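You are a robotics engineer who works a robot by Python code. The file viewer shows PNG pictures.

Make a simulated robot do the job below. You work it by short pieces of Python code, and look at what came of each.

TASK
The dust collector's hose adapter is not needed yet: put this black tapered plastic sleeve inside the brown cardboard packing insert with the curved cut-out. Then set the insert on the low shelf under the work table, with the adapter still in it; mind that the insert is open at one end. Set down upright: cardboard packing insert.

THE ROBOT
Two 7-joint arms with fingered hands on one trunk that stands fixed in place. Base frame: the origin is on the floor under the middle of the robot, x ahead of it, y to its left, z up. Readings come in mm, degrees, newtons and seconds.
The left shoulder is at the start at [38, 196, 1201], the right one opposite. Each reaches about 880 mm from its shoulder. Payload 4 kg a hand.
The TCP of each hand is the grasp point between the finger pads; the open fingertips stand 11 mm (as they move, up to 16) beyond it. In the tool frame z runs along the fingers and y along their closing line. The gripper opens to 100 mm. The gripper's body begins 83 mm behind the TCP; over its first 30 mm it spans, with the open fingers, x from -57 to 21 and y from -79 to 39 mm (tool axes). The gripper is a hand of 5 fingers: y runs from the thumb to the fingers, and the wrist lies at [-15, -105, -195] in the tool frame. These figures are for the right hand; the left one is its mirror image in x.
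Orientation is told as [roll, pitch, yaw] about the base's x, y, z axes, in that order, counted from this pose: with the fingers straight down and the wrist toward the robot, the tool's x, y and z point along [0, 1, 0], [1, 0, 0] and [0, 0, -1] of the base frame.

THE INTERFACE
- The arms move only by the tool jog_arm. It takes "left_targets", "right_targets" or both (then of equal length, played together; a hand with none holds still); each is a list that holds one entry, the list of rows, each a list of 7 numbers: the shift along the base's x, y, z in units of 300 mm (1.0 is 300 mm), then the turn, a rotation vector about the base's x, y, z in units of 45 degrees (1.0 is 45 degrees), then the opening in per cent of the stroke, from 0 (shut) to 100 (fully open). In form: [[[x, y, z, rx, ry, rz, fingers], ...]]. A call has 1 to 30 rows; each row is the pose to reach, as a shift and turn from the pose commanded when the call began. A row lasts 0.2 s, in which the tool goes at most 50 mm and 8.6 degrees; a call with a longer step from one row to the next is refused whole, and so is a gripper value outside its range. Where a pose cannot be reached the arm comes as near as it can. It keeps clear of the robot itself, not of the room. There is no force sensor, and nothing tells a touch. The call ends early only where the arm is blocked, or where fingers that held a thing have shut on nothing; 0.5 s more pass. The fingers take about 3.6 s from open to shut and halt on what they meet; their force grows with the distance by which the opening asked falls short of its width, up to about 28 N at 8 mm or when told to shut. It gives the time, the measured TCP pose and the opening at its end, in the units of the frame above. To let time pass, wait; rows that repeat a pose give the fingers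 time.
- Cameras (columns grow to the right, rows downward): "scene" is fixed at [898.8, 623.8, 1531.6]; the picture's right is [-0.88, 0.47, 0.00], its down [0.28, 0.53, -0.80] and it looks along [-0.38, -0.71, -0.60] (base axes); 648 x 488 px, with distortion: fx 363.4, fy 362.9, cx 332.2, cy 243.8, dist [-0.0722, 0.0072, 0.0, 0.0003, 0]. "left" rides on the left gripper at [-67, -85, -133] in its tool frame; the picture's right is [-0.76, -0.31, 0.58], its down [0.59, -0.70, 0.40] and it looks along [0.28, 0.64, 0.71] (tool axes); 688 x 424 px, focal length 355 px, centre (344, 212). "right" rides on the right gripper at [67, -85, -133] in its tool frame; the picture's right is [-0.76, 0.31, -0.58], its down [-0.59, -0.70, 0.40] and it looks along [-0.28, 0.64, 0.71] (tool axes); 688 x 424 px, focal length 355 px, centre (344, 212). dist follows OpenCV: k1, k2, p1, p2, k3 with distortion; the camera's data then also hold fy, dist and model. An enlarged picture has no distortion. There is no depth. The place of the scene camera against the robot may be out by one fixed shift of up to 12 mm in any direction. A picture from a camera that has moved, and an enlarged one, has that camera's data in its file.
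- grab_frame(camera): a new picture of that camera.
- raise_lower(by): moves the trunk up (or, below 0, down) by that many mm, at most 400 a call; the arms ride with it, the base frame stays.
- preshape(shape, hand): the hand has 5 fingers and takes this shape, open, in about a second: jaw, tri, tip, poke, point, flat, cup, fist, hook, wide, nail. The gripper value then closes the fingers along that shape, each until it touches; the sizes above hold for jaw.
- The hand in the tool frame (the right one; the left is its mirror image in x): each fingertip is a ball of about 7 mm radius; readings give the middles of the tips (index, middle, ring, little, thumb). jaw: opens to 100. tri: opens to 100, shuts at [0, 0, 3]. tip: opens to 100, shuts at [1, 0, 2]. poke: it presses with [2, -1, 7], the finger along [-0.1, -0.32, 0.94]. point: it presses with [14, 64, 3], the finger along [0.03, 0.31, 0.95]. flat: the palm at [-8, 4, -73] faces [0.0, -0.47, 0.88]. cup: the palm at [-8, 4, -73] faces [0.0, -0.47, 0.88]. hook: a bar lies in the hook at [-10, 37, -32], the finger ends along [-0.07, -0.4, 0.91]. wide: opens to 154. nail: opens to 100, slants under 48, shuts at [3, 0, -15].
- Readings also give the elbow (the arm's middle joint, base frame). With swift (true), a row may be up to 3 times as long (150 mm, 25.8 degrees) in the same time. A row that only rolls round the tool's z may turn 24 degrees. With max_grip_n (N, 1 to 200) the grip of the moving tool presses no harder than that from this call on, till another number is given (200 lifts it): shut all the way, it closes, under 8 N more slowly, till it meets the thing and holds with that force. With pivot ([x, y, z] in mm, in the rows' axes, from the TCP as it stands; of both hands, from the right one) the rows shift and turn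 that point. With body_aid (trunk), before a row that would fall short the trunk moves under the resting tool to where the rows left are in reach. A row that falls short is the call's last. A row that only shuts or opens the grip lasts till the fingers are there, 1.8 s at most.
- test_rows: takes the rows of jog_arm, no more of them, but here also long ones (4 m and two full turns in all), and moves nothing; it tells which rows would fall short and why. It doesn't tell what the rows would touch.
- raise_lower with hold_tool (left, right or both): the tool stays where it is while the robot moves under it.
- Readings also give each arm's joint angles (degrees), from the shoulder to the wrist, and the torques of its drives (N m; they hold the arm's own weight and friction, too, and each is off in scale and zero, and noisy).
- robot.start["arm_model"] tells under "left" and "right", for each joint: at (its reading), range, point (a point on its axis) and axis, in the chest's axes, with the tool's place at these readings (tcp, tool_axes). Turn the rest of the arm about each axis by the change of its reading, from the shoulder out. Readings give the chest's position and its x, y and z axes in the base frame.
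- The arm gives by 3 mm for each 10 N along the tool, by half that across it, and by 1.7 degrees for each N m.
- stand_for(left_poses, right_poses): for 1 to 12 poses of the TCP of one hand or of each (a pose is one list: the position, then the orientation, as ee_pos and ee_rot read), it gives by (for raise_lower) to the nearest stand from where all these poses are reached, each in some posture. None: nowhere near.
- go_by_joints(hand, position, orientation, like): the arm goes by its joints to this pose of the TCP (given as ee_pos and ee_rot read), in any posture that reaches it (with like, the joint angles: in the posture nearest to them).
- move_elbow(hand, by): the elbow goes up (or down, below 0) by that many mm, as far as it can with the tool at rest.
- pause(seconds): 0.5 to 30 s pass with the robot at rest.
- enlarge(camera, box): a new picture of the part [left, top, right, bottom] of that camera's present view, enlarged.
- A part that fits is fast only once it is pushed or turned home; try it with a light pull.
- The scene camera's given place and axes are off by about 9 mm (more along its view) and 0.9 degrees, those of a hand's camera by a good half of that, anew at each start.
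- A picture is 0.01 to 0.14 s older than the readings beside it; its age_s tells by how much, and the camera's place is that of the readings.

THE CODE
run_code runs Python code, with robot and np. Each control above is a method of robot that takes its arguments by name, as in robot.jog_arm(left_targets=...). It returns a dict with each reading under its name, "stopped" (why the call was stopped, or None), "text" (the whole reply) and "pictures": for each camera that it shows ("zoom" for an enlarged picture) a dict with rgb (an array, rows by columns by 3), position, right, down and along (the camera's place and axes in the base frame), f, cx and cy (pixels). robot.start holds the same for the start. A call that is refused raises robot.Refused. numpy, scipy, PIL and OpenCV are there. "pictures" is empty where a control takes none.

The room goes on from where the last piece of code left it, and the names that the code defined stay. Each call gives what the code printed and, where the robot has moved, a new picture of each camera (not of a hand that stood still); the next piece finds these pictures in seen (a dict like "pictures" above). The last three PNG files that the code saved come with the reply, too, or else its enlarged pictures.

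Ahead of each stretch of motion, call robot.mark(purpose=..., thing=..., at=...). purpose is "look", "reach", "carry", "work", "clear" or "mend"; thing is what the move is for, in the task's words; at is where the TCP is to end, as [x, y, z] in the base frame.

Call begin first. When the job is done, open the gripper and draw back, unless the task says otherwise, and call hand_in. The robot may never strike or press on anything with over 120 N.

Request:
begin()

```text
The code runs in /workdir/runs/start0.
time_s: 0.0
left_ee_pos: [517.9, -52.3, 1309.9]
left_ee_rot: [-0.1, 0.0, 0.1]
left_width: 99.9
left_shape: jaw
left_fingertips: [[-6.5, 55.5, -0.4], [11.0, 56.8, 3.6], [28.2, 58.3, -0.2], [42.6, 52.9, -20.7], [-0.1, -58.3, 3.1]]
left_joint angles: [125.2, 13.1, -79.6, 82.5, -96.2, 98.4, -111.4]
left_joint torques: [18.95, 2.09, 6.39, -3.85, -0.91, -0.35, 0.01]
left_elbow: [324.6, 245.9, 1386.3]
right_ee_pos: [294.5, -404.5, 1240.9]
right_ee_rot: [0.0, -0.1, -0.1]
right_width: 99.6
right_shape: jaw
right_fingertips: [[5.9, 54.8, 0.3], [-11.1, 57.0, 3.9], [-27.9, 57.4, 0.1], [-43.1, 53.6, -21.4], [-0.1, -58.1, 2.9]]
right_joint angles: [68.7, 115.2, -25.3, 125.3, 111.1, -81.8, 22.3]
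right_joint torques: [0.44, 5.36, 5.98, -3.2, -0.17, 0.72, 0.03]
right_elbow: [-74.3, -511.8, 1279.0]
trunk travel left (down, up): [-398.0, 348.0]
chest position: [17.9, -0.3, 1201.3]
chest axes: [[0.9983, -0.0001, -0.0589], [0.0001, 1.0, 0.0001], [0.0589, -0.0001, 0.9983]]
at 0 s; pictures: scene, right, left
```

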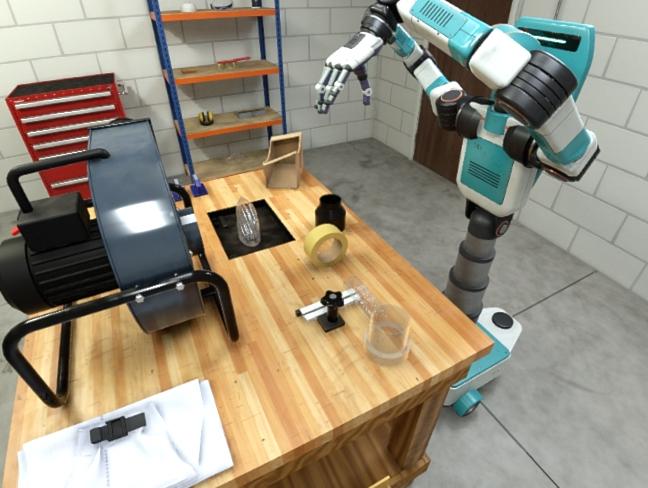

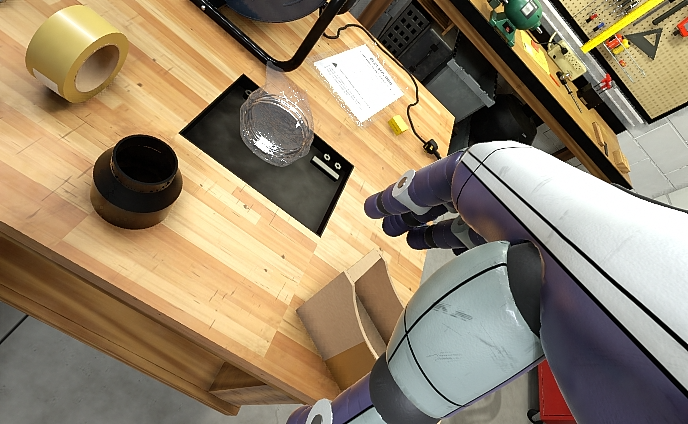

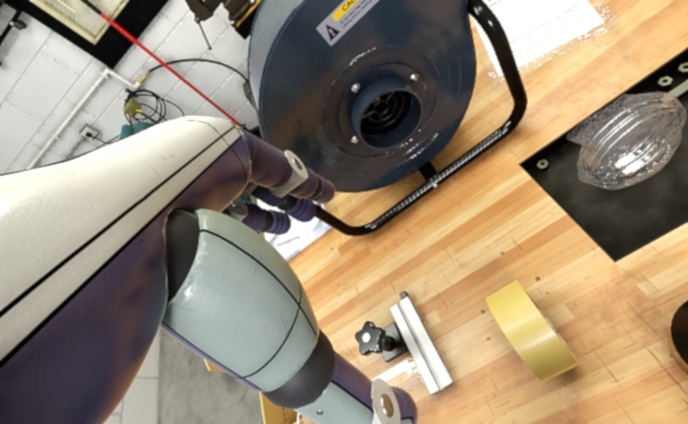

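```python
from PIL import Image
import pprint
S=robot.start
print(S.keys())
pprint.pprint(S['arm_model'])
for k,p in S['pictures'].items():
    print(k,{a:b for a,b in p.items() if a!='rgb'})
z1=robot.enlarge(camera='scene',box=[245,115,325,200])
z2=robot.enlarge(camera='right',box=[270,230,430,400])
z3=robot.enlarge(camera='scene',box=[290,180,370,250])
print({a:b for a,b in z1['pictures']['zoom'].items() if a!='rgb'})
```

```text
dict_keys(['stopped', 'text', 'time_s', 'left_ee_pos', 'left_ee_rot', 'left_width', 'left_shape', 'left_fingertips', 'left_joint angles', 'left_joint torques', 'left_elbow', 'right_ee_pos', 'right_ee_rot', 'right_width', 'right_shape', 'right_fingertips', 'right_joint angles', 'right_joint torques', 'right_elbow', 'trunk travel left (down, up)', 'chest position', 'chest axes', 'pictures', 'arm_model'])
{'left': {'at': [125.23, 13.08, -79.62, 82.49, -96.2, 98.44, -111.43],
          'axis': [[0.0, -1.0, 0.0001],
                   [-0.5772, 0.0001, 0.8166],
                   [-0.7954, -0.2265, -0.5622],
                   [0.6011, -0.1756, -0.7797],
                   [-0.1811, 0.9202, -0.3469],
                   [0.7089, 0.3667, 0.6025],
                   [-0.6476, 0.0002, 0.7619]],
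          'point': [[19.6, 125.4, 0.2],
                    [19.6, 196.4, 0.2],
                    [101.5, 219.7, 58.1],
                    [294.9, 244.9, 201.6],
                    [337.0, 162.3, 252.6],
                    [376.0, -35.9, 327.3],
                    [411.6, -36.0, 285.4]],
          'range': [[-66.0, 170.0],
                    [-23.0, 147.0],
                    [-147.0, 147.0],
                    [2.0, 144.0],
                    [-164.0, 164.0],
                    [-115.0, 115.0],
                    [-172.0, 172.0]],
          'slides': [False, False, False, False, False, False, False],
          'tcp': [492.5, -51.0, 138.9],
          'tool_axes': [[-0.001, 1.0, -0.0011],
                        [0.9983, 0.001, 0.0587],
                        [0.0587, -0.001, -0.9983]]},
 'right': {'at': [68.74, 115.15, -25.3, 125.25, 111.14, -81.8, 22.26],
           'axis': [[0.0, -1.0, 0.0001],
                    [-0.3623, -0.0001, -0.9321],
                    [-0.3961, -0.9052, 0.1541],
                    [-0.608, 0.3844, 0.6947],
                    [0.7905, 0.3742, 0.4848],
                    [0.288, -0.9257, 0.245],
                    [0.6477, -0.0002, -0.7619]],
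           'point': [[19.6, -125.0, 0.3],
                     [19.6, -196.0, 0.3],
                     [-21.2, -289.2, 16.2],
                     [-95.4, -512.2, 74.6],
                     [-13.1, -499.9, 139.9],
                     [157.2, -419.3, 244.3],
                     [192.9, -419.3, 202.4]],
           'range': [[-66.0, 170.0],
                     [-23.0, 147.0],
                     [-147.0, 147.0],
                     [2.0, 144.0],
                     [-164.0, 164.0],
                     [-115.0, 115.0],
                     [-172.0, 172.0]],
           'slides': [False, False, False, False, False, False, False],
           'tcp': [273.7, -404.3, 55.9],
           'tool_axes': [[0.0007, 1.0, 0.0004],
                         [0.9983, -0.0007, 0.0588],
                         [0.0588, 0.0003, -0.9983]]}}
scene {'position': array([ 898.8,  623.8, 1531.6]), 'right': array([-0.8822,  0.4709,  0.    ]), 'down': array([ 0.2811,  0.5266, -0.8023]), 'along': array([-0.3778, -0.7078, -0.5969]), 'f': 363.4, 'cx': 332.2, 'cy': 243.8, 'fy': 362.9, 'dist': array([-0.0722,  0.0072,  0.    ,  0.0003,  0.    ]), 'model': 'radial', 'age_s': 0.083}
right {'position': array([ 210.4, -337.6, 1374.8]), 'right': array([ 0.3059, -0.7585,  0.5754]), 'down': array([-0.7034, -0.5874, -0.4004]), 'along': array([ 0.6417, -0.2823, -0.7132]), 'f': 355.4, 'cx': 344.0, 'cy': 212.0, 'age_s': 0.022}
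left {'position': array([ 432.5, -118.6, 1443.8]), 'right': array([-0.3063, -0.7583, -0.5754]), 'down': array([-0.7038,  0.5875, -0.3995]), 'along': array([ 0.641 ,  0.2827, -0.7137]), 'f': 355.4, 'cx': 344.0, 'cy': 212.0, 'age_s': 0.016}
{'position': array([ 898.8,  623.8, 1531.6]), 'right': array([-0.8822,  0.4709,  0.    ]), 'down': array([ 0.2811,  0.5266, -0.8023]), 'along': array([-0.3778, -0.7078, -0.5969]), 'f': 2040.0, 'cx': 592.3, 'cy': 733.9, 'age_s': 0.083}
at 0 s; pictures: 002_zoom.png, 003_zoom.png, 004_zoom.png
```

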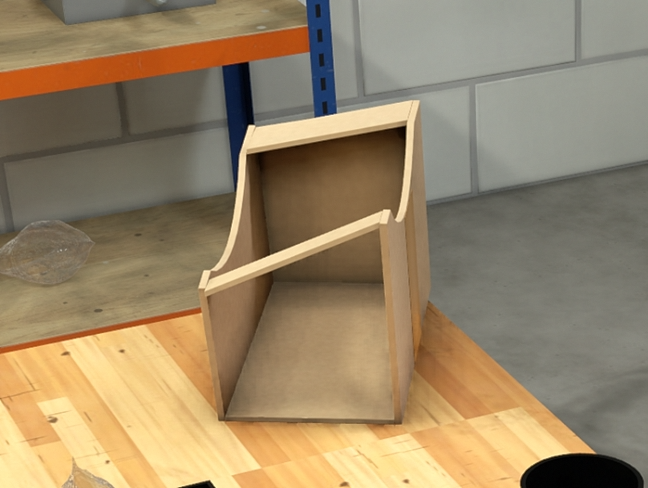

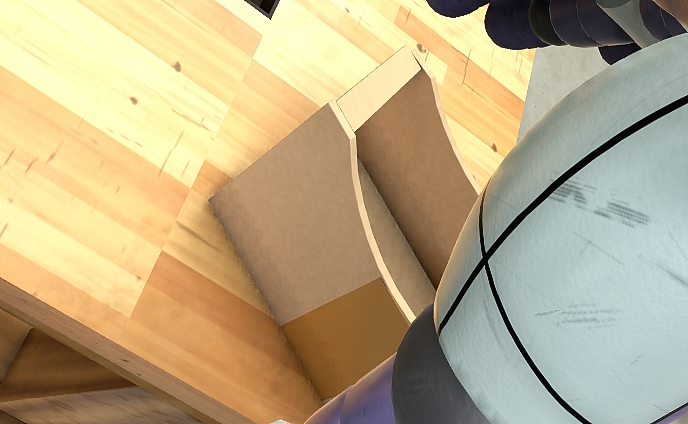

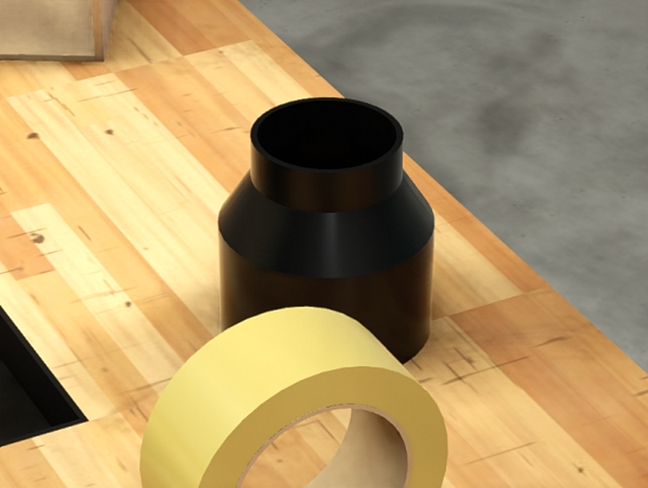

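```python
import cv2
Z1=z1['pictures']['zoom'];Z2=z2['pictures']['zoom'];Z3=z3['pictures']['zoom']
P0=S['pictures']
def ray(p,u,v):
    f=p['f'];fy=p.get('fy',f)
    if p.get('dist') is not None:
        K=np.array([[f,0,p['cx']],[0,fy,p['cy']],[0,0,1]])
        x,y=cv2.undistortPoints(np.array([[[u,v]]],float),K,np.array(p['dist'])).ravel()
    else:
        x=(u-p['cx'])/f;y=(v-p['cy'])/fy
    d=np.array(p['along'])+x*np.array(p['right'])+y*np.array(p['down'])
    return np.array(p['position'],float),d/np.linalg.norm(d)
def proj(p,X):
    d=np.array(X,float)-p['position']
    x=d@p['right']/(d@p['along']);y=d@p['down']/(d@p['along'])
    if p.get('dist') is not None:
        k1,k2,p1,p2,k3=p['dist'];r2=x*x+y*y
        s=1+k1*r2+k2*r2*r2+k3*r2**3
        x,y=x*s+2*p1*x*y+p2*(r2+2*x*x),y*s+p1*(r2+2*y*y)+2*p2*x*y
    return np.array([p['cx']+p['f']*x,p['cy']+p.get('fy',p['f'])*y])
def onz(p,u,v,z):
    o,d=ray(p,u,v);return o+d*(z-o[2])/d[2]
def tri(*obs):
    A=np.zeros((3,3));b=np.zeros(3);R=[]
    for p,u,v in obs:
        o,d=ray(p,u,v);M=np.eye(3)-np.outer(d,d);A+=M;b+=M@o;R.append((o,M))
    X=np.linalg.solve(A,b)
    return X.round(1),[round(float(np.linalg.norm(M@(X-o))),1) for o,M in R]
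def zoom(cam,box):
    return robot.enlarge(camera=cam,box=box)['pictures']['zoom']
np.set_printoptions(suppress=True,precision=1)
print('bottom near open', tri((Z1,402,423),(Z2,208,201)))
print('top near open', tri((Z1,389,210),(Z2,329,102)))
print('top far open', tri((Z1,199,287),(Z2,409,45)))
Z4=zoom('right',[70,115,200,240])
Z5=zoom('scene',[230,330,520,488])
Z6=zoom('right',[0,200,330,424])
```

```text
bottom near open (array([ 432.6, -525.1,  877.1]), [1.1, 1.1])
top near open (array([ 439.6, -503.4, 1035.8]), [0.8, 0.8])
top far open (array([ 546.8, -568.6,  981.2]), [1.0, 1.0])
at 0 s; pictures: 005_zoom.png, 006_zoom.png, 007_zoom.png
```

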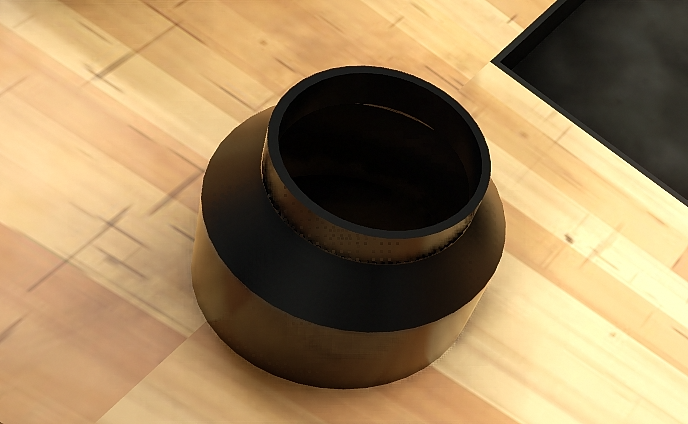

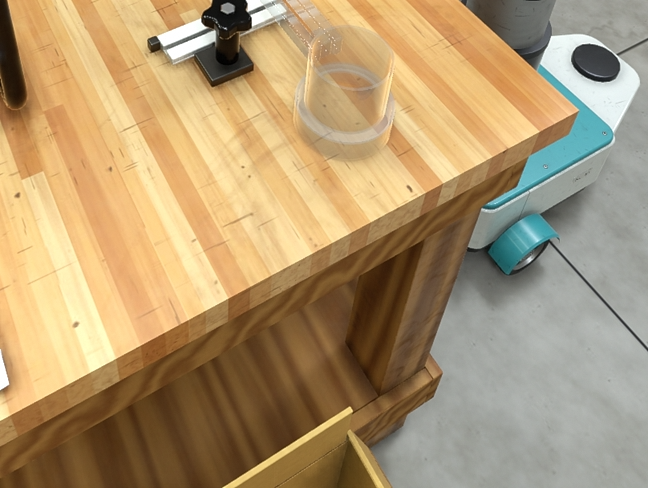

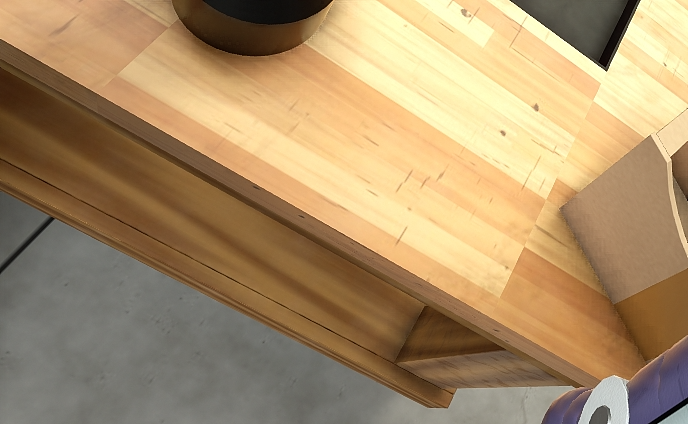

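```python
Z7=zoom('scene',[195,185,305,268])
Z8=zoom('right',[160,60,380,250])
Z9=zoom('left',[500,100,688,280])
```

```text
at 0 s; pictures: 008_zoom.png, 009_zoom.png, 010_zoom.png
```

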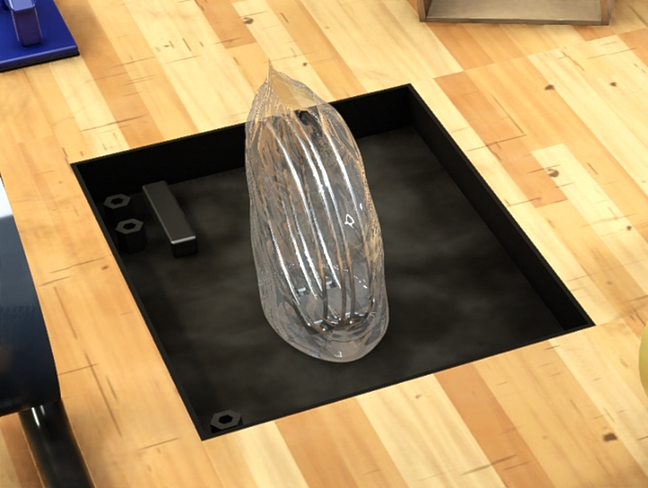

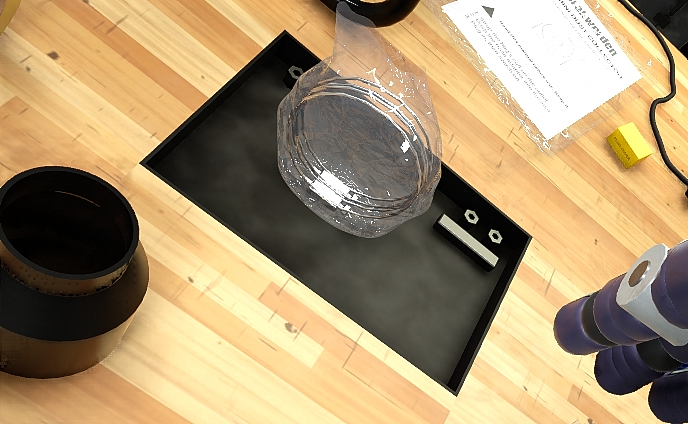

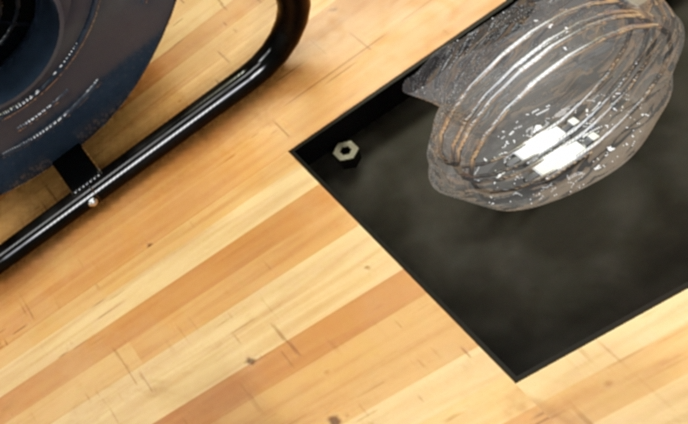

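```python
print(tri((Z7,595,325),(Z8,139,163),(Z9,517,382)))
print(tri((Z8,139,163),(Z9,517,382)))
print(tri((Z7,201,441),(Z8,285,29),(Z9,289,151)))
print(tri((Z8,285,29),(Z9,289,151)))
print(tri((Z7,411,83),(Z8,457,396)))
print(tri((Z7,70,163),(Z8,533,236)))
zt=876
for n,uv in dict(bn=(402,423),bf=(219,421),backn=(430,303)).items(): print(n,onz(Z1,*uv,zt))
print('floor back far',onz(Z1,273,282,zt+4))
print('table corners',onz(P0['scene'],494,343,zt),onz(Z5,579,111,zt),onz(Z5,0,424,zt),onz(Z1,590,450,zt),onz(Z1,432,305,zt),onz(Z1,0,355,zt),onz(Z1,200,313,zt))
print('front edge', onz(Z6,0,40,zt),onz(Z6,590,377,zt))
def fitcirc(p,uvs,z):
    X=np.array([onz(p,u,v,z)[:2] for u,v in uvs])
    A=np.c_[2*X,np.ones(len(X))];s=np.linalg.lstsq(A,(X**2).sum(1),rcond=None)[0]
    r=np.sqrt(s[2]+s[0]**2+s[1]**2)
    return s[:2].round(1),round(r,1),np.round(np.linalg.norm(X-s[:2],axis=1)-r,1)
print('top centre',tri((Z3,327,134),(Z4,379,152)))
for z in (970,980,990):
    print(z,fitcirc(Z3,[(250,137),(327,97),(403,132),(327,171)],z),fitcirc(Z4,[(267,135),(365,66),(491,165),(392,238)],z))
print('bottom',fitcirc(Z4,[(192,280),(206,320),(260,368),(340,389),(420,371)],zt))
for z in (920,930,940):
    print(z,fitcirc(Z4,[(201,200),(235,282),(350,331),(450,308),(505,225),(240,125)],z))
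```

```text
(array([ 575.7, -221.5,  876.3]), [1.9, 3.2, 3.0])
(array([ 580.2, -221.6,  868.7]), [2.0, 2.0])
(array([ 784.3, -222.9,  877. ]), [1.1, 2.8, 2.7])
(array([ 789.9, -223. ,  871. ]), [2.1, 2.1])
(array([ 573.4, -511.8,  877.7]), [1.1, 1.1])
(array([ 782.5, -513.7,  878.4]), [0.4, 0.4])
bn [ 431.4 -525.4  876. ]
bf [ 539.8 -586.5  876. ]
backn [ 335.9 -689.9  876. ]
floor back far [ 429.4 -772.4  880. ]
table corners [339.6 346.5 876. ] [337.1 346.6 876. ] [940.3 345.4 876. ] [ 336.9 -432.2  876. ] [ 336. -686.  876.] [ 644.3 -755.6  876. ] [ 494.3 -754.7  876. ]
front edge [ 338.  -167.5  876. ] [ 334.8 -604.7  876. ]
top centre (array([ 443.8, -243.4,  975.3]), [1.7, 1.7])
970 (array([ 438.4, -250.7]), np.float64(33.8), array([ 0.5, -0.5,  0.5, -0.5])) (array([ 450.2, -243.9]), np.float64(34.0), array([ 0.1, -0.1,  0.1, -0.1]))
980 (array([ 446.6, -235.2]), np.float64(33.2), array([ 0.5, -0.5,  0.5, -0.5])) (array([ 444.3, -246.2]), np.float64(33.2), array([ 0.1, -0.1,  0.1, -0.1]))
990 (array([ 454.8, -219.6]), np.float64(32.6), array([ 0.5, -0.5,  0.5, -0.5])) (array([ 438.4, -248.5]), np.float64(32.3), array([ 0.1, -0.1,  0.1, -0.1]))
bottom (array([ 447.7, -245.1]), np.float64(48.9), array([-0.1,  0.1, -0.1, -0. ,  0. ]))
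920 (array([ 452.8, -242.2]), np.float64(49.6), array([-0.4,  1.1,  0.1, -1.5,  1. , -0.4]))
930 (array([ 447.5, -244.3]), np.float64(48.5), array([-0.4,  1.1,  0.1, -1.4,  1. , -0.4]))
940 (array([ 442.1, -246.4]), np.float64(47.4), array([-0.4,  1.1,  0.1, -1.4,  0.9, -0.4]))
at 0 s; pictures: none, as the robot has not moved
```

```python
Za=zoom('scene',[255,125,315,170])
Zb=zoom('scene',[255,150,315,195])
Zc=zoom('right',[320,240,410,310])
```

```text
at 0 s; pictures: 011_zoom.png, 012_zoom.png, 013_zoom.png
```

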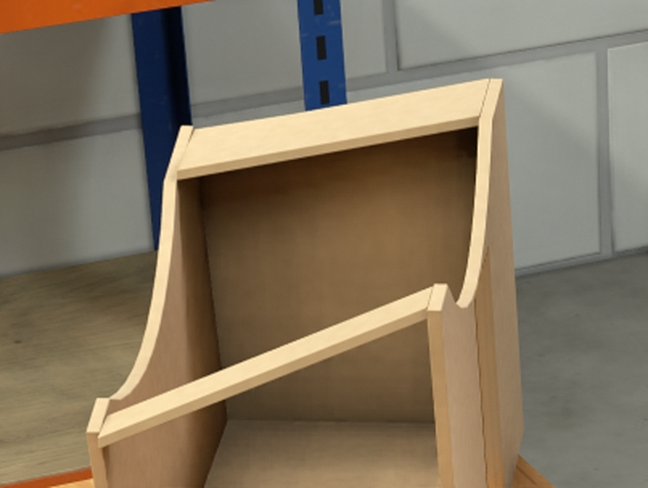

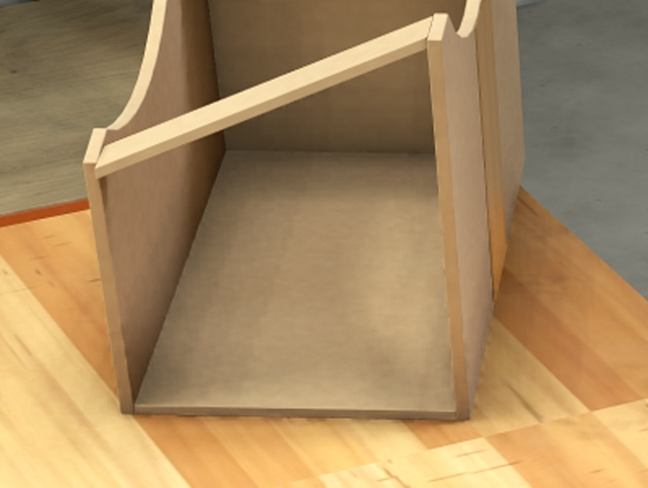

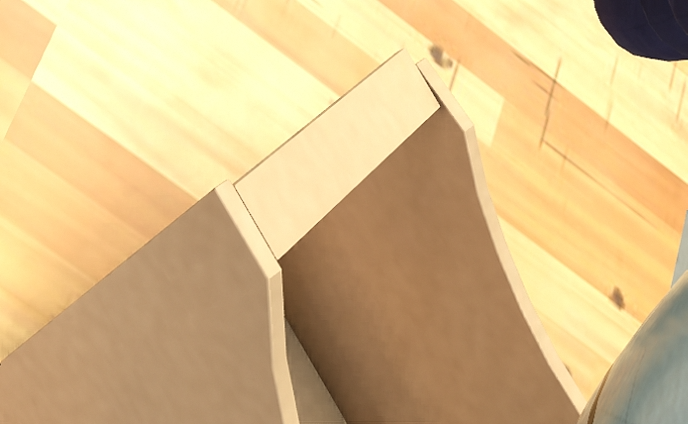

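```python
print('near top front outer',tri((Zb,442,40),(Zc,216,187)))
print('near top front inner',tri((Zb,428,40),(Zc,226,181)))
print('near top cut start outer',tri((Zb,449,14),(Zc,269,279)))
print('far top front outer',tri((Zb,83,162),(Zc,425,59)))
print('far top front inner',tri((Zb,96,163),(Zc,416,65)))
print('far top cut start outer',tri((Zb,93,128),(Zc,474,125)))
print('near bottom',tri((Zb,469,419),(Z2,208,201)))
for uv in [(469,419),(456,419),(134,414),(121,413),(495,300),(521,187),(525,150)]: print(uv,onz(Zb,*uv,876))
for uv in [(134,406),(456,411),(226,150),(436,154)]: print('floor',uv,onz(Zb,*uv,880),onz(Zb,*uv,881))
for uv in [(208,201),(278,326),(323,400)]: print(uv,onz(Z2,*uv,876))
```

```text
near top front outer (array([ 442.1, -504.9, 1028.7]), [1.4, 1.4])
near top front inner (array([ 445.7, -507.2, 1028.1]), [0.8, 0.8])
near top cut start outer (array([ 431.4, -523.6, 1028.7]), [1.3, 1.3])
far top front outer (array([ 546.7, -573.2,  979.9]), [0.2, 0.2])
far top front inner (array([ 543. , -571.1,  979.8]), [0.4, 0.4])
far top cut start outer (array([ 536.4, -591.5,  982.9]), [0.2, 0.2])
near bottom (array([ 432.6, -525.2,  876.9]), [1.1, 1.1])
(469, 419) [ 431.6 -525.2  876. ]
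(456, 419) [ 435.7 -527.4  876. ]
(134, 414) [ 535.8 -585.1  876. ]
(121, 413) [ 539.7 -588.   876. ]
(495, 300) [ 384.7 -607.2  876. ]
(521, 187) [ 334.8 -693.6  876. ]
(525, 150) [ 318.8 -724.9  876. ]
floor (134, 406) [ 536.  -583.5  880. ] [ 536.5 -581.6  881. ]
floor (456, 411) [ 436.1 -525.9  880. ] [ 436.8 -524.1  881. ]
floor (226, 150) [ 428.4 -773.3  880. ] [ 429.1 -771.1  881. ]
floor (436, 154) [ 355.4 -730.   880. ] [ 356.3 -727.9  881. ]
(208, 201) [ 434.  -526.4  876. ]
(278, 326) [ 390.4 -602.   876. ]
(323, 400) [ 366.1 -648.4  876. ]
at 0 s; pictures: none, as the robot has not moved
```

```python
O=np.array([432.,-525.,876.]);a=np.radians(-30.0)
U=np.array([np.cos(a),np.sin(a),0]);V=np.array([np.sin(a),-np.cos(a),0]);W=np.array([0,0,1.])
def loc(X): d=np.array(X)-O;return np.array([d@U,d@V,d@W]).round(1)
def onplane(p,u,v,pt,n):
    o,d=ray(p,u,v);return o+d*((pt-o)@n)/(d@n)
print('near outer wall')
for uv in [(442,310),(448,284),(458,303),(468,305),(478,260),(488,190),(492,120),(503,79),(523,440)]:
    print(uv,loc(onplane(Za,*uv,O,U)))
print('near outer wall from right cam')
for uv in [(208,201),(329,103),(350,139),(352,180),(358,220),(368,250),(381,277),(395,302),(410,323),(278,326),(323,400)]:
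    print(uv,loc(onplane(Z2,*uv,O,U)))
print('far inner wall')
for uv in [(98,433),(109,398),(125,397),(140,378),(155,330),(167,270),(173,215),(177,180),(193,127),(227,420),(201,190)]:
    print(uv,loc(onplane(Za,*uv,O+119.5*U,U)))
print('far inner from right')
for uv in [(415,52),(431,78),(436,110),(447,145),(461,172),(477,194),(357,158),(435,288)]:
    print(uv,loc(onplane(Z2,*uv,O+119.5*U,U)))
```

```text
near outer wall
(442, 310) [  0.   -7.3 145.4]
(448, 284) [  0.   11.3 146.9]
(458, 303) [ -0.   33.7 130.9]
(468, 305) [  0.   59.7 119.4]
(478, 260) [ -0.   94.4 122.1]
(488, 190) [ -0.  134.4 132.8]
(492, 120) [ -0.  157.6 150.6]
(503, 79) [  0.  198.3 151.6]
(523, 440) [ -0.  203.5   2.8]
near outer wall from right cam
(208, 201) [ 0.  -0.3  4.3]
(329, 103) [  0.  -21.7 153. ]
(350, 139) [ -0.   -1.1 153.1]
(352, 180) [  0.   18.4 138.2]
(358, 220) [  0.   38.9 126. ]
(368, 250) [ -0.   55.4 120.7]
(381, 277) [ -0.   70.9 118.9]
(395, 302) [ -0.   85.4 118.6]
(410, 323) [ -0.   97.9 120.8]
(278, 326) [ 0.  86.3  4.3]
(323, 400) [  0.  136.8   7.9]
far inner wall
(98, 433) [119.5 -15.2 102.9]
(109, 398) [119.5   7.  105.8]
(125, 397) [119.5  31.4  95.4]
(140, 378) [119.5  58.5  90.8]
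(155, 330) [119.5  91.9  94.8]
(167, 270) [119.5 123.5 104.9]
(173, 215) [119.5 144.3 117.9]
(177, 180) [119.5 158.  126.1]
(193, 127) [119.5 197.6 131.9]
(227, 420) [119.5 206.5   8.3]
(201, 190) [119.5 200.7 105.9]
far inner from right
(415, 52) [119.5 -14.3 107. ]
(431, 78) [119.5   4.7 107.5]
(436, 110) [119.5  24.4  97. ]
(447, 145) [119.5  47.7  89.5]
(461, 172) [119.5  67.   88.1]
(477, 194) [119.5  83.5  90.5]
(357, 158) [119.5  34.3   4.7]
(435, 288) [119.5 138.3   7.6]
at 0 s; pictures: none, as the robot has not moved
```

```python
Zd=zoom('right',[180,345,310,424])
Ze=zoom('scene',[370,370,490,488])
Zf=zoom('right',[0,210,170,400])
```

```text
at 0 s; pictures: 014_zoom.png, 015_zoom.png, 016_zoom.png
```

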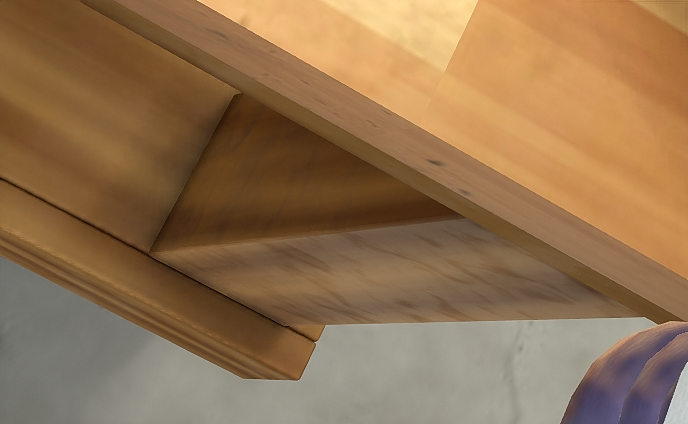

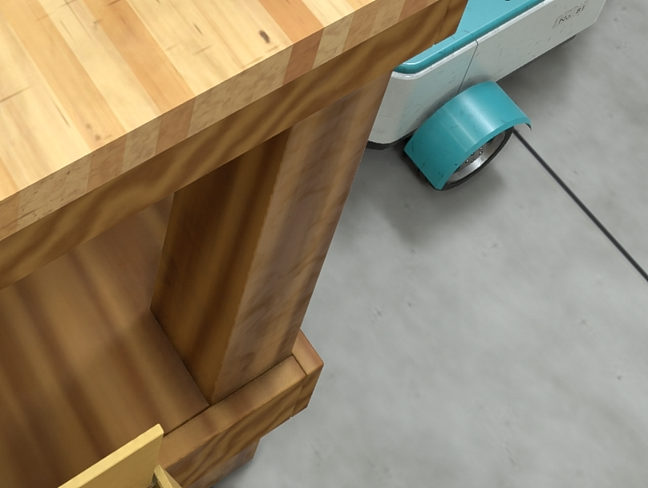

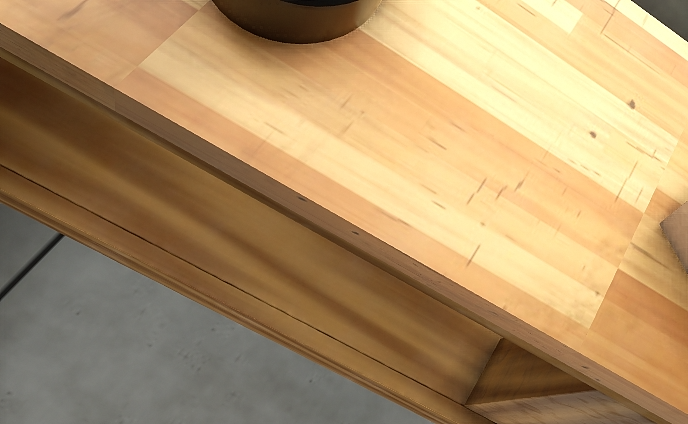

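```python
for z in (150,200,250,280,300,320,350,400):
    print(z,'L corner',onz(Ze,323,365,z),'R corner',onz(Zd,299,379,z),'| leg L outer front',onz(Ze,292,355,z),'outer back',onz(Ze,211,405,z),'inner back',onz(Ze,150,309,z),'| leg R inner front',onz(Zd,150,253,z),'outer front',onz(Zd,285,326,z))
print('leg foot',onz(Ze,253,460,0))
print('floor line', onz(Zf,62,235,0),onz(Zf,0,298,0),onz(Ze,515,130,0),onz(Ze,648,280,0))
```

```text
150 L corner [328.2 305.9 150. ] R corner [ 370.9 -764.6  150. ] | leg L outer front [347.8 285.8 150. ] outer back [439.4 284.  150. ] inner back [440.5 190.8 150. ] | leg R inner front [ 393.  -650.2  150. ] outer front [ 391.3 -742.8  150. ]
200 L corner [348.8 317.5 200. ] R corner [ 364.4 -747.1  200. ] | leg L outer front [367.8 298.1 200. ] outer back [456.  296.3 200. ] inner back [457.1 206.4 200. ] | leg R inner front [ 385.5 -637.5  200. ] outer front [ 383.9 -726.2  200. ]
250 L corner [369.5 329.  250. ] R corner [ 357.8 -729.7  250. ] | leg L outer front [387.7 310.3 250. ] outer back [472.6 308.6 250. ] inner back [473.7 222.1 250. ] | leg R inner front [ 378.1 -624.7  250. ] outer front [ 376.6 -709.7  250. ]
280 L corner [381.9 335.9 280. ] R corner [ 353.9 -719.3  280. ] | leg L outer front [399.7 317.6 280. ] outer back [482.6 316.  280. ] inner back [483.7 231.5 280. ] | leg R inner front [ 373.6 -617.1  280. ] outer front [ 372.1 -699.8  280. ]
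300 L corner [390.1 340.5 300. ] R corner [ 351.3 -712.3  300. ] | leg L outer front [407.6 322.5 300. ] outer back [489.3 320.9 300. ] inner back [490.3 237.8 300. ] | leg R inner front [ 370.6 -611.9  300. ] outer front [ 369.2 -693.1  300. ]
320 L corner [398.4 345.1 320. ] R corner [ 348.7 -705.3  320. ] | leg L outer front [415.6 327.4 320. ] outer back [495.9 325.8 320. ] inner back [496.9 244.  320. ] | leg R inner front [ 367.6 -606.8  320. ] outer front [ 366.2 -686.5  320. ]
350 L corner [410.8 352.  350. ] R corner [ 344.7 -694.9  350. ] | leg L outer front [427.6 334.8 350. ] outer back [505.9 333.2 350. ] inner back [506.9 253.4 350. ] | leg R inner front [ 363.2 -599.2  350. ] outer front [ 361.8 -676.6  350. ]
400 L corner [431.4 363.5 400. ] R corner [ 338.2 -677.4  400. ] | leg L outer front [447.5 347.  400. ] outer back [522.5 345.5 400. ] inner back [523.5 269.1 400. ] | leg R inner front [ 355.7 -586.4  400. ] outer front [ 354.4 -660.1  400. ]
leg foot [382.8 305.1   0. ]
floor line [ 379.5 -110.2    0. ] [ 293.  -110.2    0. ] [-99.7 181.8   0. ] [-96.2 370.5   0. ]
at 0 s; pictures: none, as the robot has not moved
```

```python
Zg=zoom('scene',[295,10,415,125])
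from scipy.spatial.transform import Rotation as Rot
R0=np.array([[0,1,0],[1,0,0],[0,0,-1.]]).T
def Rof(rpy): return Rot.from_euler('xyz',rpy,degrees=True).as_matrix()@R0
def rpyof(R): return Rot.from_matrix(R@R0.T).as_euler('xyz',degrees=True)
c=O+62*U+92*V
print(c)
for poses in ([[446,-243,966,0,0,0],[c[0],c[1],1150,0,0,0],[c[0],c[1],970,0,0,0],[c[0],c[1],940,0,0,-30]],
              [[490,-420,295,0,0,0]],[[490,-350,295,0,0,0]],[[490,-420,295,0,0,-30]],[[200,-450,340,0,0,0]],[[200,-450,340,0,0,-30]]):
    r=robot.stand_for(right_poses=poses);print(poses,r['text'])
r=robot.test_rows(right_targets=[[[(446-294.5)/300,(-243+404.5)/300,(966-1241)/300,0,0,0,100]]]);print(r)
```

```text
[ 439.7 -635.7  876. ]
[[446, -243, 966, 0, 0, 0], [np.float64(439.6935750346352), np.float64(-635.6743371481683), 1150, 0, 0, 0], [np.float64(439.6935750346352), np.float64(-635.6743371481683), 970, 0, 0, 0], [np.float64(439.6935750346352), np.float64(-635.6743371481683), 940, 0, 0, -30]] by: 0.0
[[490, -420, 295, 0, 0, 0]] by: -300.0
[[490, -350, 295, 0, 0, 0]] by: -300.0
[[490, -420, 295, 0, 0, -30]] by: -300.0
[[200, -450, 340, 0, 0, 0]] by: -200.0
[[200, -450, 340, 0, 0, -30]] by: -200.0
{'stopped': None, 'text': 'every row is in reach\nright fingertips at the last pose, as now bent (base frame): [[501.0, -237.0, 966.0], [503.0, -254.0, 962.0], [503.0, -271.0, 966.0], [499.0, -286.0, 987.0], [388.0, -243.0, 963.0]]', 'every row is in reach': '', 'right fingertips at the last pose, as now bent (base frame)': [[501.0, -237.0, 966.0], [503.0, -254.0, 962.0], [503.0, -271.0, 966.0], [499.0, -286.0, 987.0], [388.0, -243.0, 963.0]], 'pictures': {}}
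at 0 s; pictures: scene, 017_zoom.png
```

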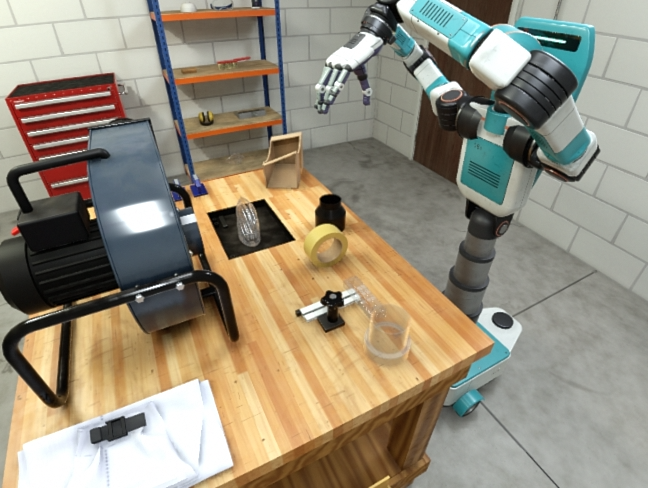

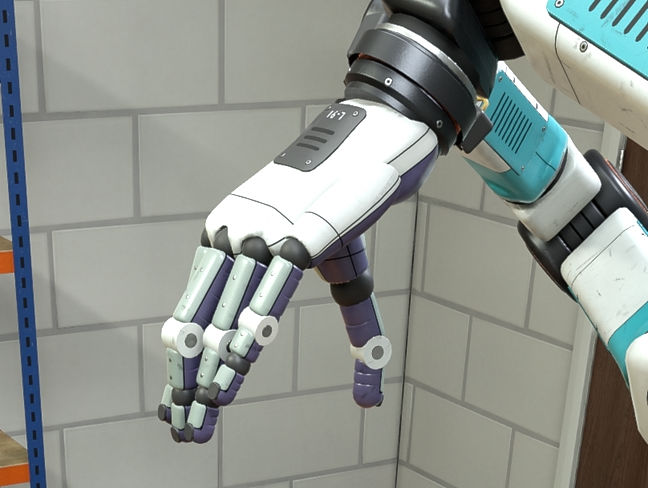

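```python
from scipy.spatial.transform import Slerp
cmd={'p':np.array(S['right_ee_pos'],float),'R':Rof(S['right_ee_rot']),'g':100.}
def plan(wps,step=38,rstep=6.5,blend=40,nmin=3):
    """wps: list of (pos, rpy or None, grip or None); smooth, corner-rounded path"""
    P=[cmd['p']];Rs=[cmd['R']];G=[cmd['g']]
    for p,r,g in wps:
        P.append(np.array(p,float));Rs.append(Rs[-1] if r is None else (Rof(r) if np.ndim(r)==1 else r));G.append(G[-1] if g is None else g)
    P=np.array(P);RR=Rot.from_matrix(np.array(Rs))
    L=[max(np.linalg.norm(P[i+1]-P[i]),np.degrees((RR[i+1]*RR[i].inv()).magnitude())*step/rstep,1e-3) for i in range(len(P)-1)]
    s=np.r_[0,np.cumsum(L)];T=s[-1]
    rv=(RR*RR[0].inv()).as_rotvec(degrees=True)
    D=np.c_[P-P[0],rv,G]
    def at(x):
        b=min(blend,x,T-x)
        xs=np.linspace(x-b,x+b,21)
        return np.array([np.interp(xs,s,D[:,k]).mean() for k in range(7)])
    n=max(nmin,int(np.ceil(T/step))+2)
    w=np.ones(n)
    if n>=5: w[0]=w[-1]=.33;w[1]=w[-2]=.67
    elif n>=3: w[0]=w[-1]=.6
    xs=np.cumsum(w)/w.sum()*T
    A=np.array([at(min(x,T)) for x in xs])
    rows=np.c_[A[:,:3]/300,A[:,3:6]/45,np.clip(A[:,6],0,100)]
    return rows,(P[-1],Rs[-1],G[-1])
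def show(r):
    print('stopped',r['stopped'])
    for k in ('time_s','right_ee_pos','right_ee_rot','right_width','right_fingertips','right_joint angles','right_joint torques','right_elbow','chest position','trunk travel left (down, up)','left_ee_pos'):
        if k in r: print(k,r[k])
def go(wps,kw={},**k):
    rows,end=plan(wps,**k)
    r=robot.jog_arm(right_targets=[rows.tolist()],**kw)
    cmd['p'],cmd['R'],cmd['g']=end
    show(r)
    if r['stopped']: print(r['text'])
    return r
def grip(g,n=1,**kw):
    r=robot.jog_arm(right_targets=[[[0,0,0,0,0,0,g]]*n],**kw);cmd['g']=g;show(r);return r
robot.mark(purpose='reach',thing='hose adapter (black tapered plastic sleeve)',at=[445,-243,967])
r1=go([([445,-243,1030],[0,0,20],100)])
print(r1['text'])
```

```text
stopped None
time_s 2.8
right_ee_pos [446.5, -242.4, 1029.4]
right_ee_rot [0.1, 0.1, 19.9]
right_width 99.6
right_fingertips [[5.9, 54.8, 0.3], [-11.1, 57.0, 3.9], [-27.9, 57.4, 0.1], [-43.1, 53.6, -21.4], [-0.1, -58.1, 2.9]]
right_joint angles [50.4, 71.8, -36.5, 130.9, 68.7, -75.7, 32.5]
right_joint torques [9.57, 7.44, 7.8, 1.35, -0.24, 0.73, 0.08]
right_elbow [143.4, -515.9, 1132.6]
chest position [17.8, -0.3, 1201.4]
trunk travel left (down, up) [-398.0, 348.0]
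left_ee_pos [517.7, -52.1, 1310.1]
time_s: 2.8
left_ee_pos: [517.7, -52.1, 1310.1]
left_ee_rot: [-0.1, 0.0, 0.1]
left_width: 99.9
left_shape: jaw
left_fingertips: [[-6.5, 55.5, -0.4], [11.0, 56.8, 3.6], [28.2, 58.3, -0.2], [42.6, 52.9, -20.7], [-0.1, -58.3, 3.1]]
left_joint angles: [125.3, 13.1, -79.6, 82.5, -96.2, 98.5, -111.4]
left_joint torques: [18.8, 1.08, 6.64, -3.49, -0.89, -0.34, -0.08]
left_elbow: [324.6, 245.9, 1386.3]
right_ee_pos: [446.5, -242.4, 1029.4]
right_ee_rot: [0.1, 0.1, 19.9]
right_width: 99.6
right_shape: jaw
right_fingertips: [[5.9, 54.8, 0.3], [-11.1, 57.0, 3.9], [-27.9, 57.4, 0.1], [-43.1, 53.6, -21.4], [-0.1, -58.1, 2.9]]
right_joint angles: [50.4, 71.8, -36.5, 130.9, 68.7, -75.7, 32.5]
right_joint torques: [9.57, 7.44, 7.8, 1.35, -0.24, 0.73, 0.08]
right_elbow: [143.4, -515.9, 1132.6]
right joints allow a turn about the tool's z of: [130.0, -210.0]
trunk travel left (down, up): [-398.0, 348.0]
chest position: [17.8, -0.3, 1201.4]
chest axes: [[0.9983, 0.0001, -0.0589], [-0.0001, 1.0, 0.0002], [0.0589, -0.0002, 0.9983]]
at 3 s; pictures: scene, right
```

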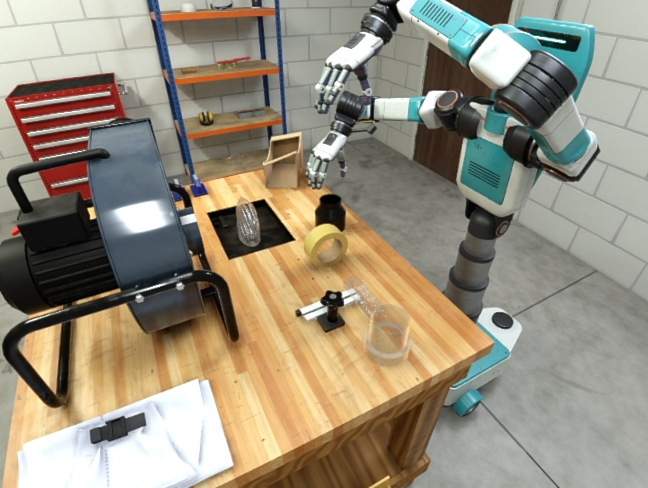

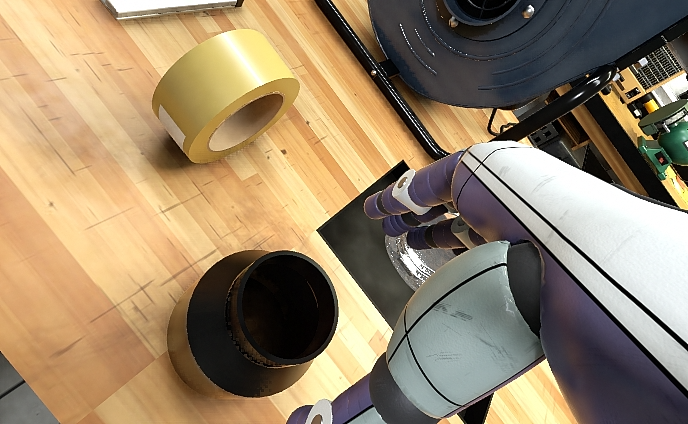

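```python
P1=dict(seen)
A1=zoom('right',[160,220,360,410])
A2=zoom('right',[290,130,490,260])
A3=zoom('scene',[290,125,390,200])
def tool2base(r,t): return np.array(r['right_ee_pos'])+Rof(r['right_ee_rot'])@np.array(t,float)
for t in r1['right_fingertips']: print(proj(P1['right'],tool2base(r1,t)),proj(A2,tool2base(r1,t)),proj(A3,tool2base(r1,t)))
```

```text
[361.  196.6] [249.6 217.3] [182.3 428. ]
[379.5 213.9] [309.9 273.6] [152.2 424.9]
[404.1 227.3] [390.  317.4] [125.1 406.1]
[448.4 233.8] [534.4 338.5] [105.5 350.6]
[286.  411.1] [  4.8 916.7] [335.7 345. ]
at 3 s; pictures: 028_zoom.png, 029_zoom.png, 030_zoom.png
```

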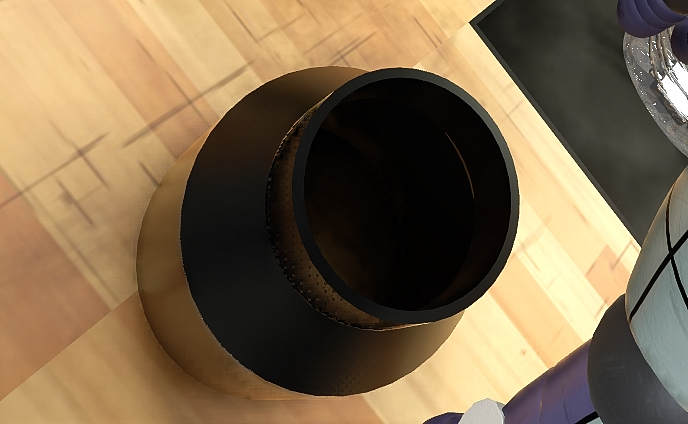

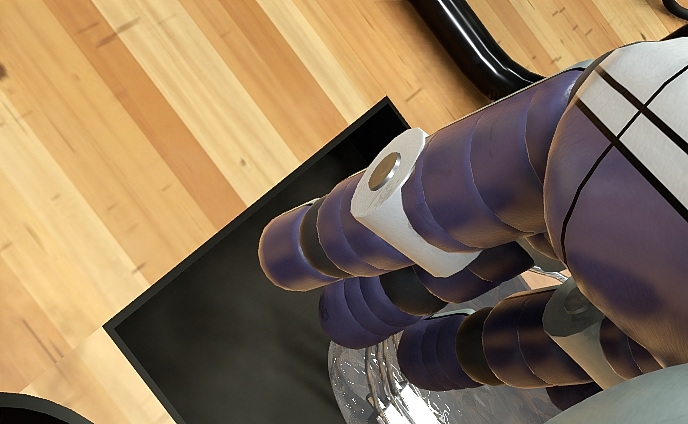

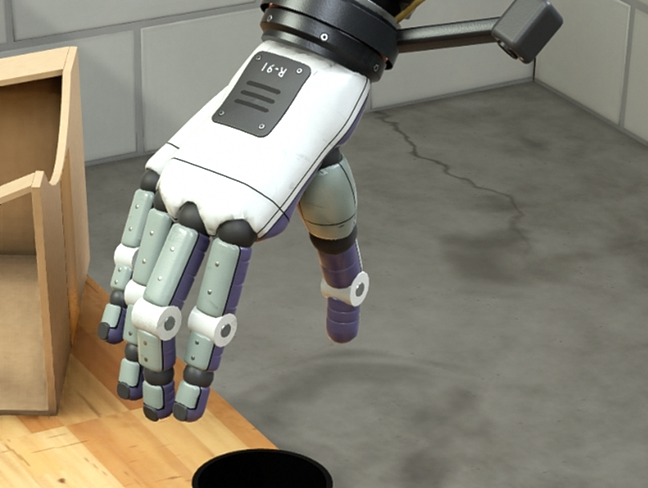

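```python
B1=zoom('right',[0,0,344,212]);B2=zoom('right',[0,200,344,412]);B3=zoom('right',[200,40,480,250])
L1=zoom('left',[344,212,688,424]);L2=zoom('left',[400,30,688,250])
C1=zoom('scene',[230,170,390,290]);C2=zoom('scene',[220,260,460,440])
F1=zoom('right',[350,170,460,260])
F2=zoom('left',[225,140,345,240])
F3=zoom('scene',[300,150,356,192])
def tool2baseL(r,t): return np.array(r['left_ee_pos'])+Rof(r['left_ee_rot'])@np.array(t,float)
for t in r1['right_fingertips']: print('R',proj(F1,tool2base(r1,t)),proj(F3,tool2base(r1,t)))
for t in r1['left_fingertips']: print('L',proj(F2,tool2baseL(r1,t)),proj(Zg,tool2baseL(r1,t)))
print(F1['f'],F2['f'],F3['f'])
```

```text
R [136.8 125.6] [208.4 473.2]
R [224.  206.8] [154.4 467.5]
R [339.6 270.1] [105.8 433.8]
R [548.3 300.6] [ 70.7 334.3]
R [-216.6 1135.8] [483.5 324.3]
L [506.6 225.6] [163.2 429. ]
L [429.3 307.3] [176.4 446.7]
L [321.6 360.5] [189.1 448.9]
L [144.  395.4] [212.1 412.1]
L [ 824.2 1143.4] [358.7 408.8]
1674.2 1506.8 4167.7
at 3 s; pictures: 038_zoom.png, 039_zoom.png, 040_zoom.png
```

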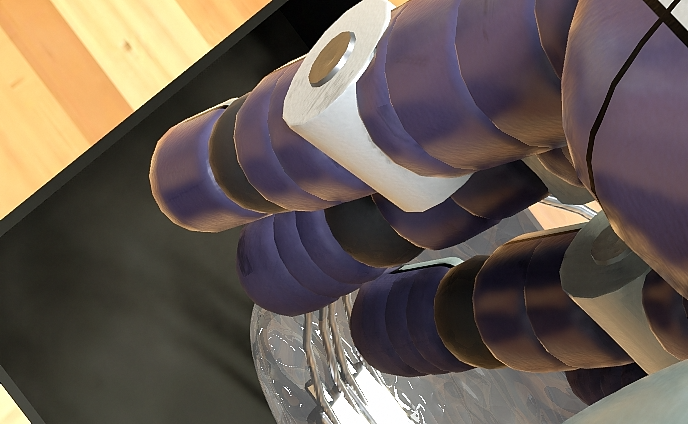

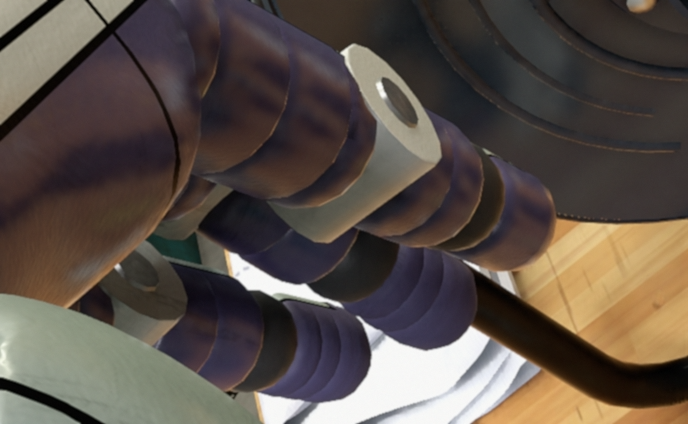

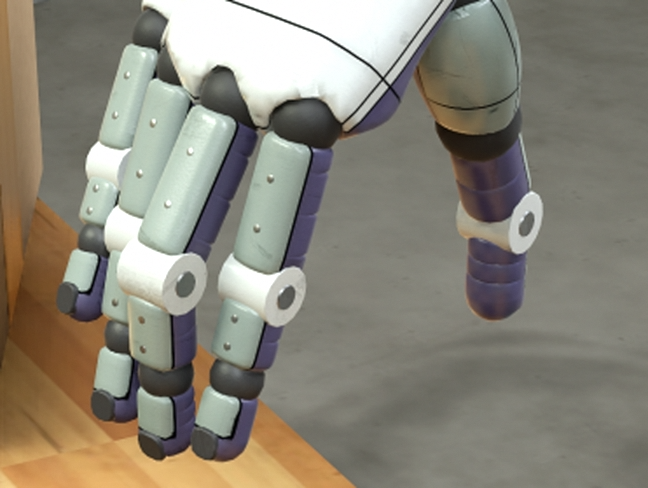

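```python
from scipy.optimize import least_squares
def corr(p,e):
    M=np.c_[p['right'],p['down'],p['along']]
    M2=M@Rot.from_rotvec(e[3:],degrees=True).as_matrix()
    q=dict(p);q['position']=p['position']+M@e[:3];q['right'],q['down'],q['along']=M2.T
    return q
def projN(p,X):
    d=X-p['position'];z=d@p['along']
    x=d@p['right']/z;y=d@p['down']/z
    if p.get('dist') is not None:
        k1,k2,p1,p2,k3=p['dist'];r2=x*x+y*y;s=1+k1*r2+k2*r2*r2
        x,y=x*s+p2*(r2+2*x*x),y*s+2*p2*x*y
    return np.stack([p['cx']+p['f']*x,p['cy']+p.get('fy',p['f'])*y],-1)
xs=np.arange(330,950,1.);ys=np.arange(-760,350,1.)
def rect(p,z=876):
    X=np.stack(np.meshgrid(xs,ys)+[np.full((len(ys),len(xs)),float(z))] if isinstance(np.meshgrid(xs,ys),list) else list(np.meshgrid(xs,ys))+[np.full((len(ys),len(xs)),float(z))],-1)
    uv=projN(p,X).astype(np.float32)
    im=cv2.remap(np.ascontiguousarray(p['rgb']),uv[...,0],uv[...,1],cv2.INTER_LINEAR)
    return im
def prep(im):
    g=cv2.cvtColor(im,cv2.COLOR_RGB2GRAY).astype(np.float32)
    f=im.astype(int);m=(f[...,0]>150)&(f[...,0]-f[...,2]>35)&(f[...,0]-f[...,1]>5)
    return cv2.GaussianBlur(g,(0,0),1.2)-cv2.GaussianBlur(g,(0,0),5),cv2.erode(cv2.morphologyEx(m.astype(np.uint8),cv2.MORPH_CLOSE,np.ones((7,7))),np.ones((61,61)))
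def match(pa,pb,za=876):
    ga,ma=prep(rect(pa,za));gb,mb=prep(rect(pb,za))
    pts=cv2.goodFeaturesToTrack(ga,80,0.02,20,mask=ma&mb,blockSize=9)
    out=[]
    if pts is None: return out
    for u,v in pts[:,0].astype(int):
        h=18;s=22
        if min(u,v)<h+s or u+h+s>=ga.shape[1] or v+h+s>=ga.shape[0]: continue
        res=cv2.matchTemplate(gb[v-h-s:v+h+s+1,u-h-s:u+h+s+1],ga[v-h:v+h+1,u-h:u+h+1],cv2.TM_CCOEFF_NORMED)
        _,mx,_,(a,b)=cv2.minMaxLoc(res)
        r2=res.copy();r2[max(0,b-6):b+7,max(0,a-6):a+7]=-1
        if mx>0.7 and mx-r2.max()>0.12:
            Xa=np.array([xs[u],ys[v],za]);Xb=Xa+[a-s,b-s,0]
            out.append((proj(pa,Xa),proj(pb,Xb),Xa,(a-s,b-s)))
    return out
groups={'s':[C1,C2,Z7,Z3],'r0':[P0['right'],Z6,Z8],'r1':[B1,B2,B3],'l':[L1,L2]}
camof={'s':0,'r0':1,'r1':1,'l':2}
MM=[]
import itertools
for ga,gb in itertools.combinations(groups,2):
    n=0;dd=[]
    for pa in groups[ga]:
        for pb in groups[gb]:
            for ua,ub,X,d in match(pa,pb):
                MM.append((camof[ga],pa,ua,camof[gb],pb,ub));dd.append(d)
    print(ga,gb,len(dd),np.median(dd,0) if dd else None)
```

```text
s r0 44 [ 2. -1.]
s r1 23 [ 5. -3.]
s l 20 [4. 3.]
r0 r1 16 [ 2. -1.]
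r0 l 18 [1. 5.]
r1 l 15 [-1.  6.]
at 3 s; pictures: none, as the robot has not moved
```

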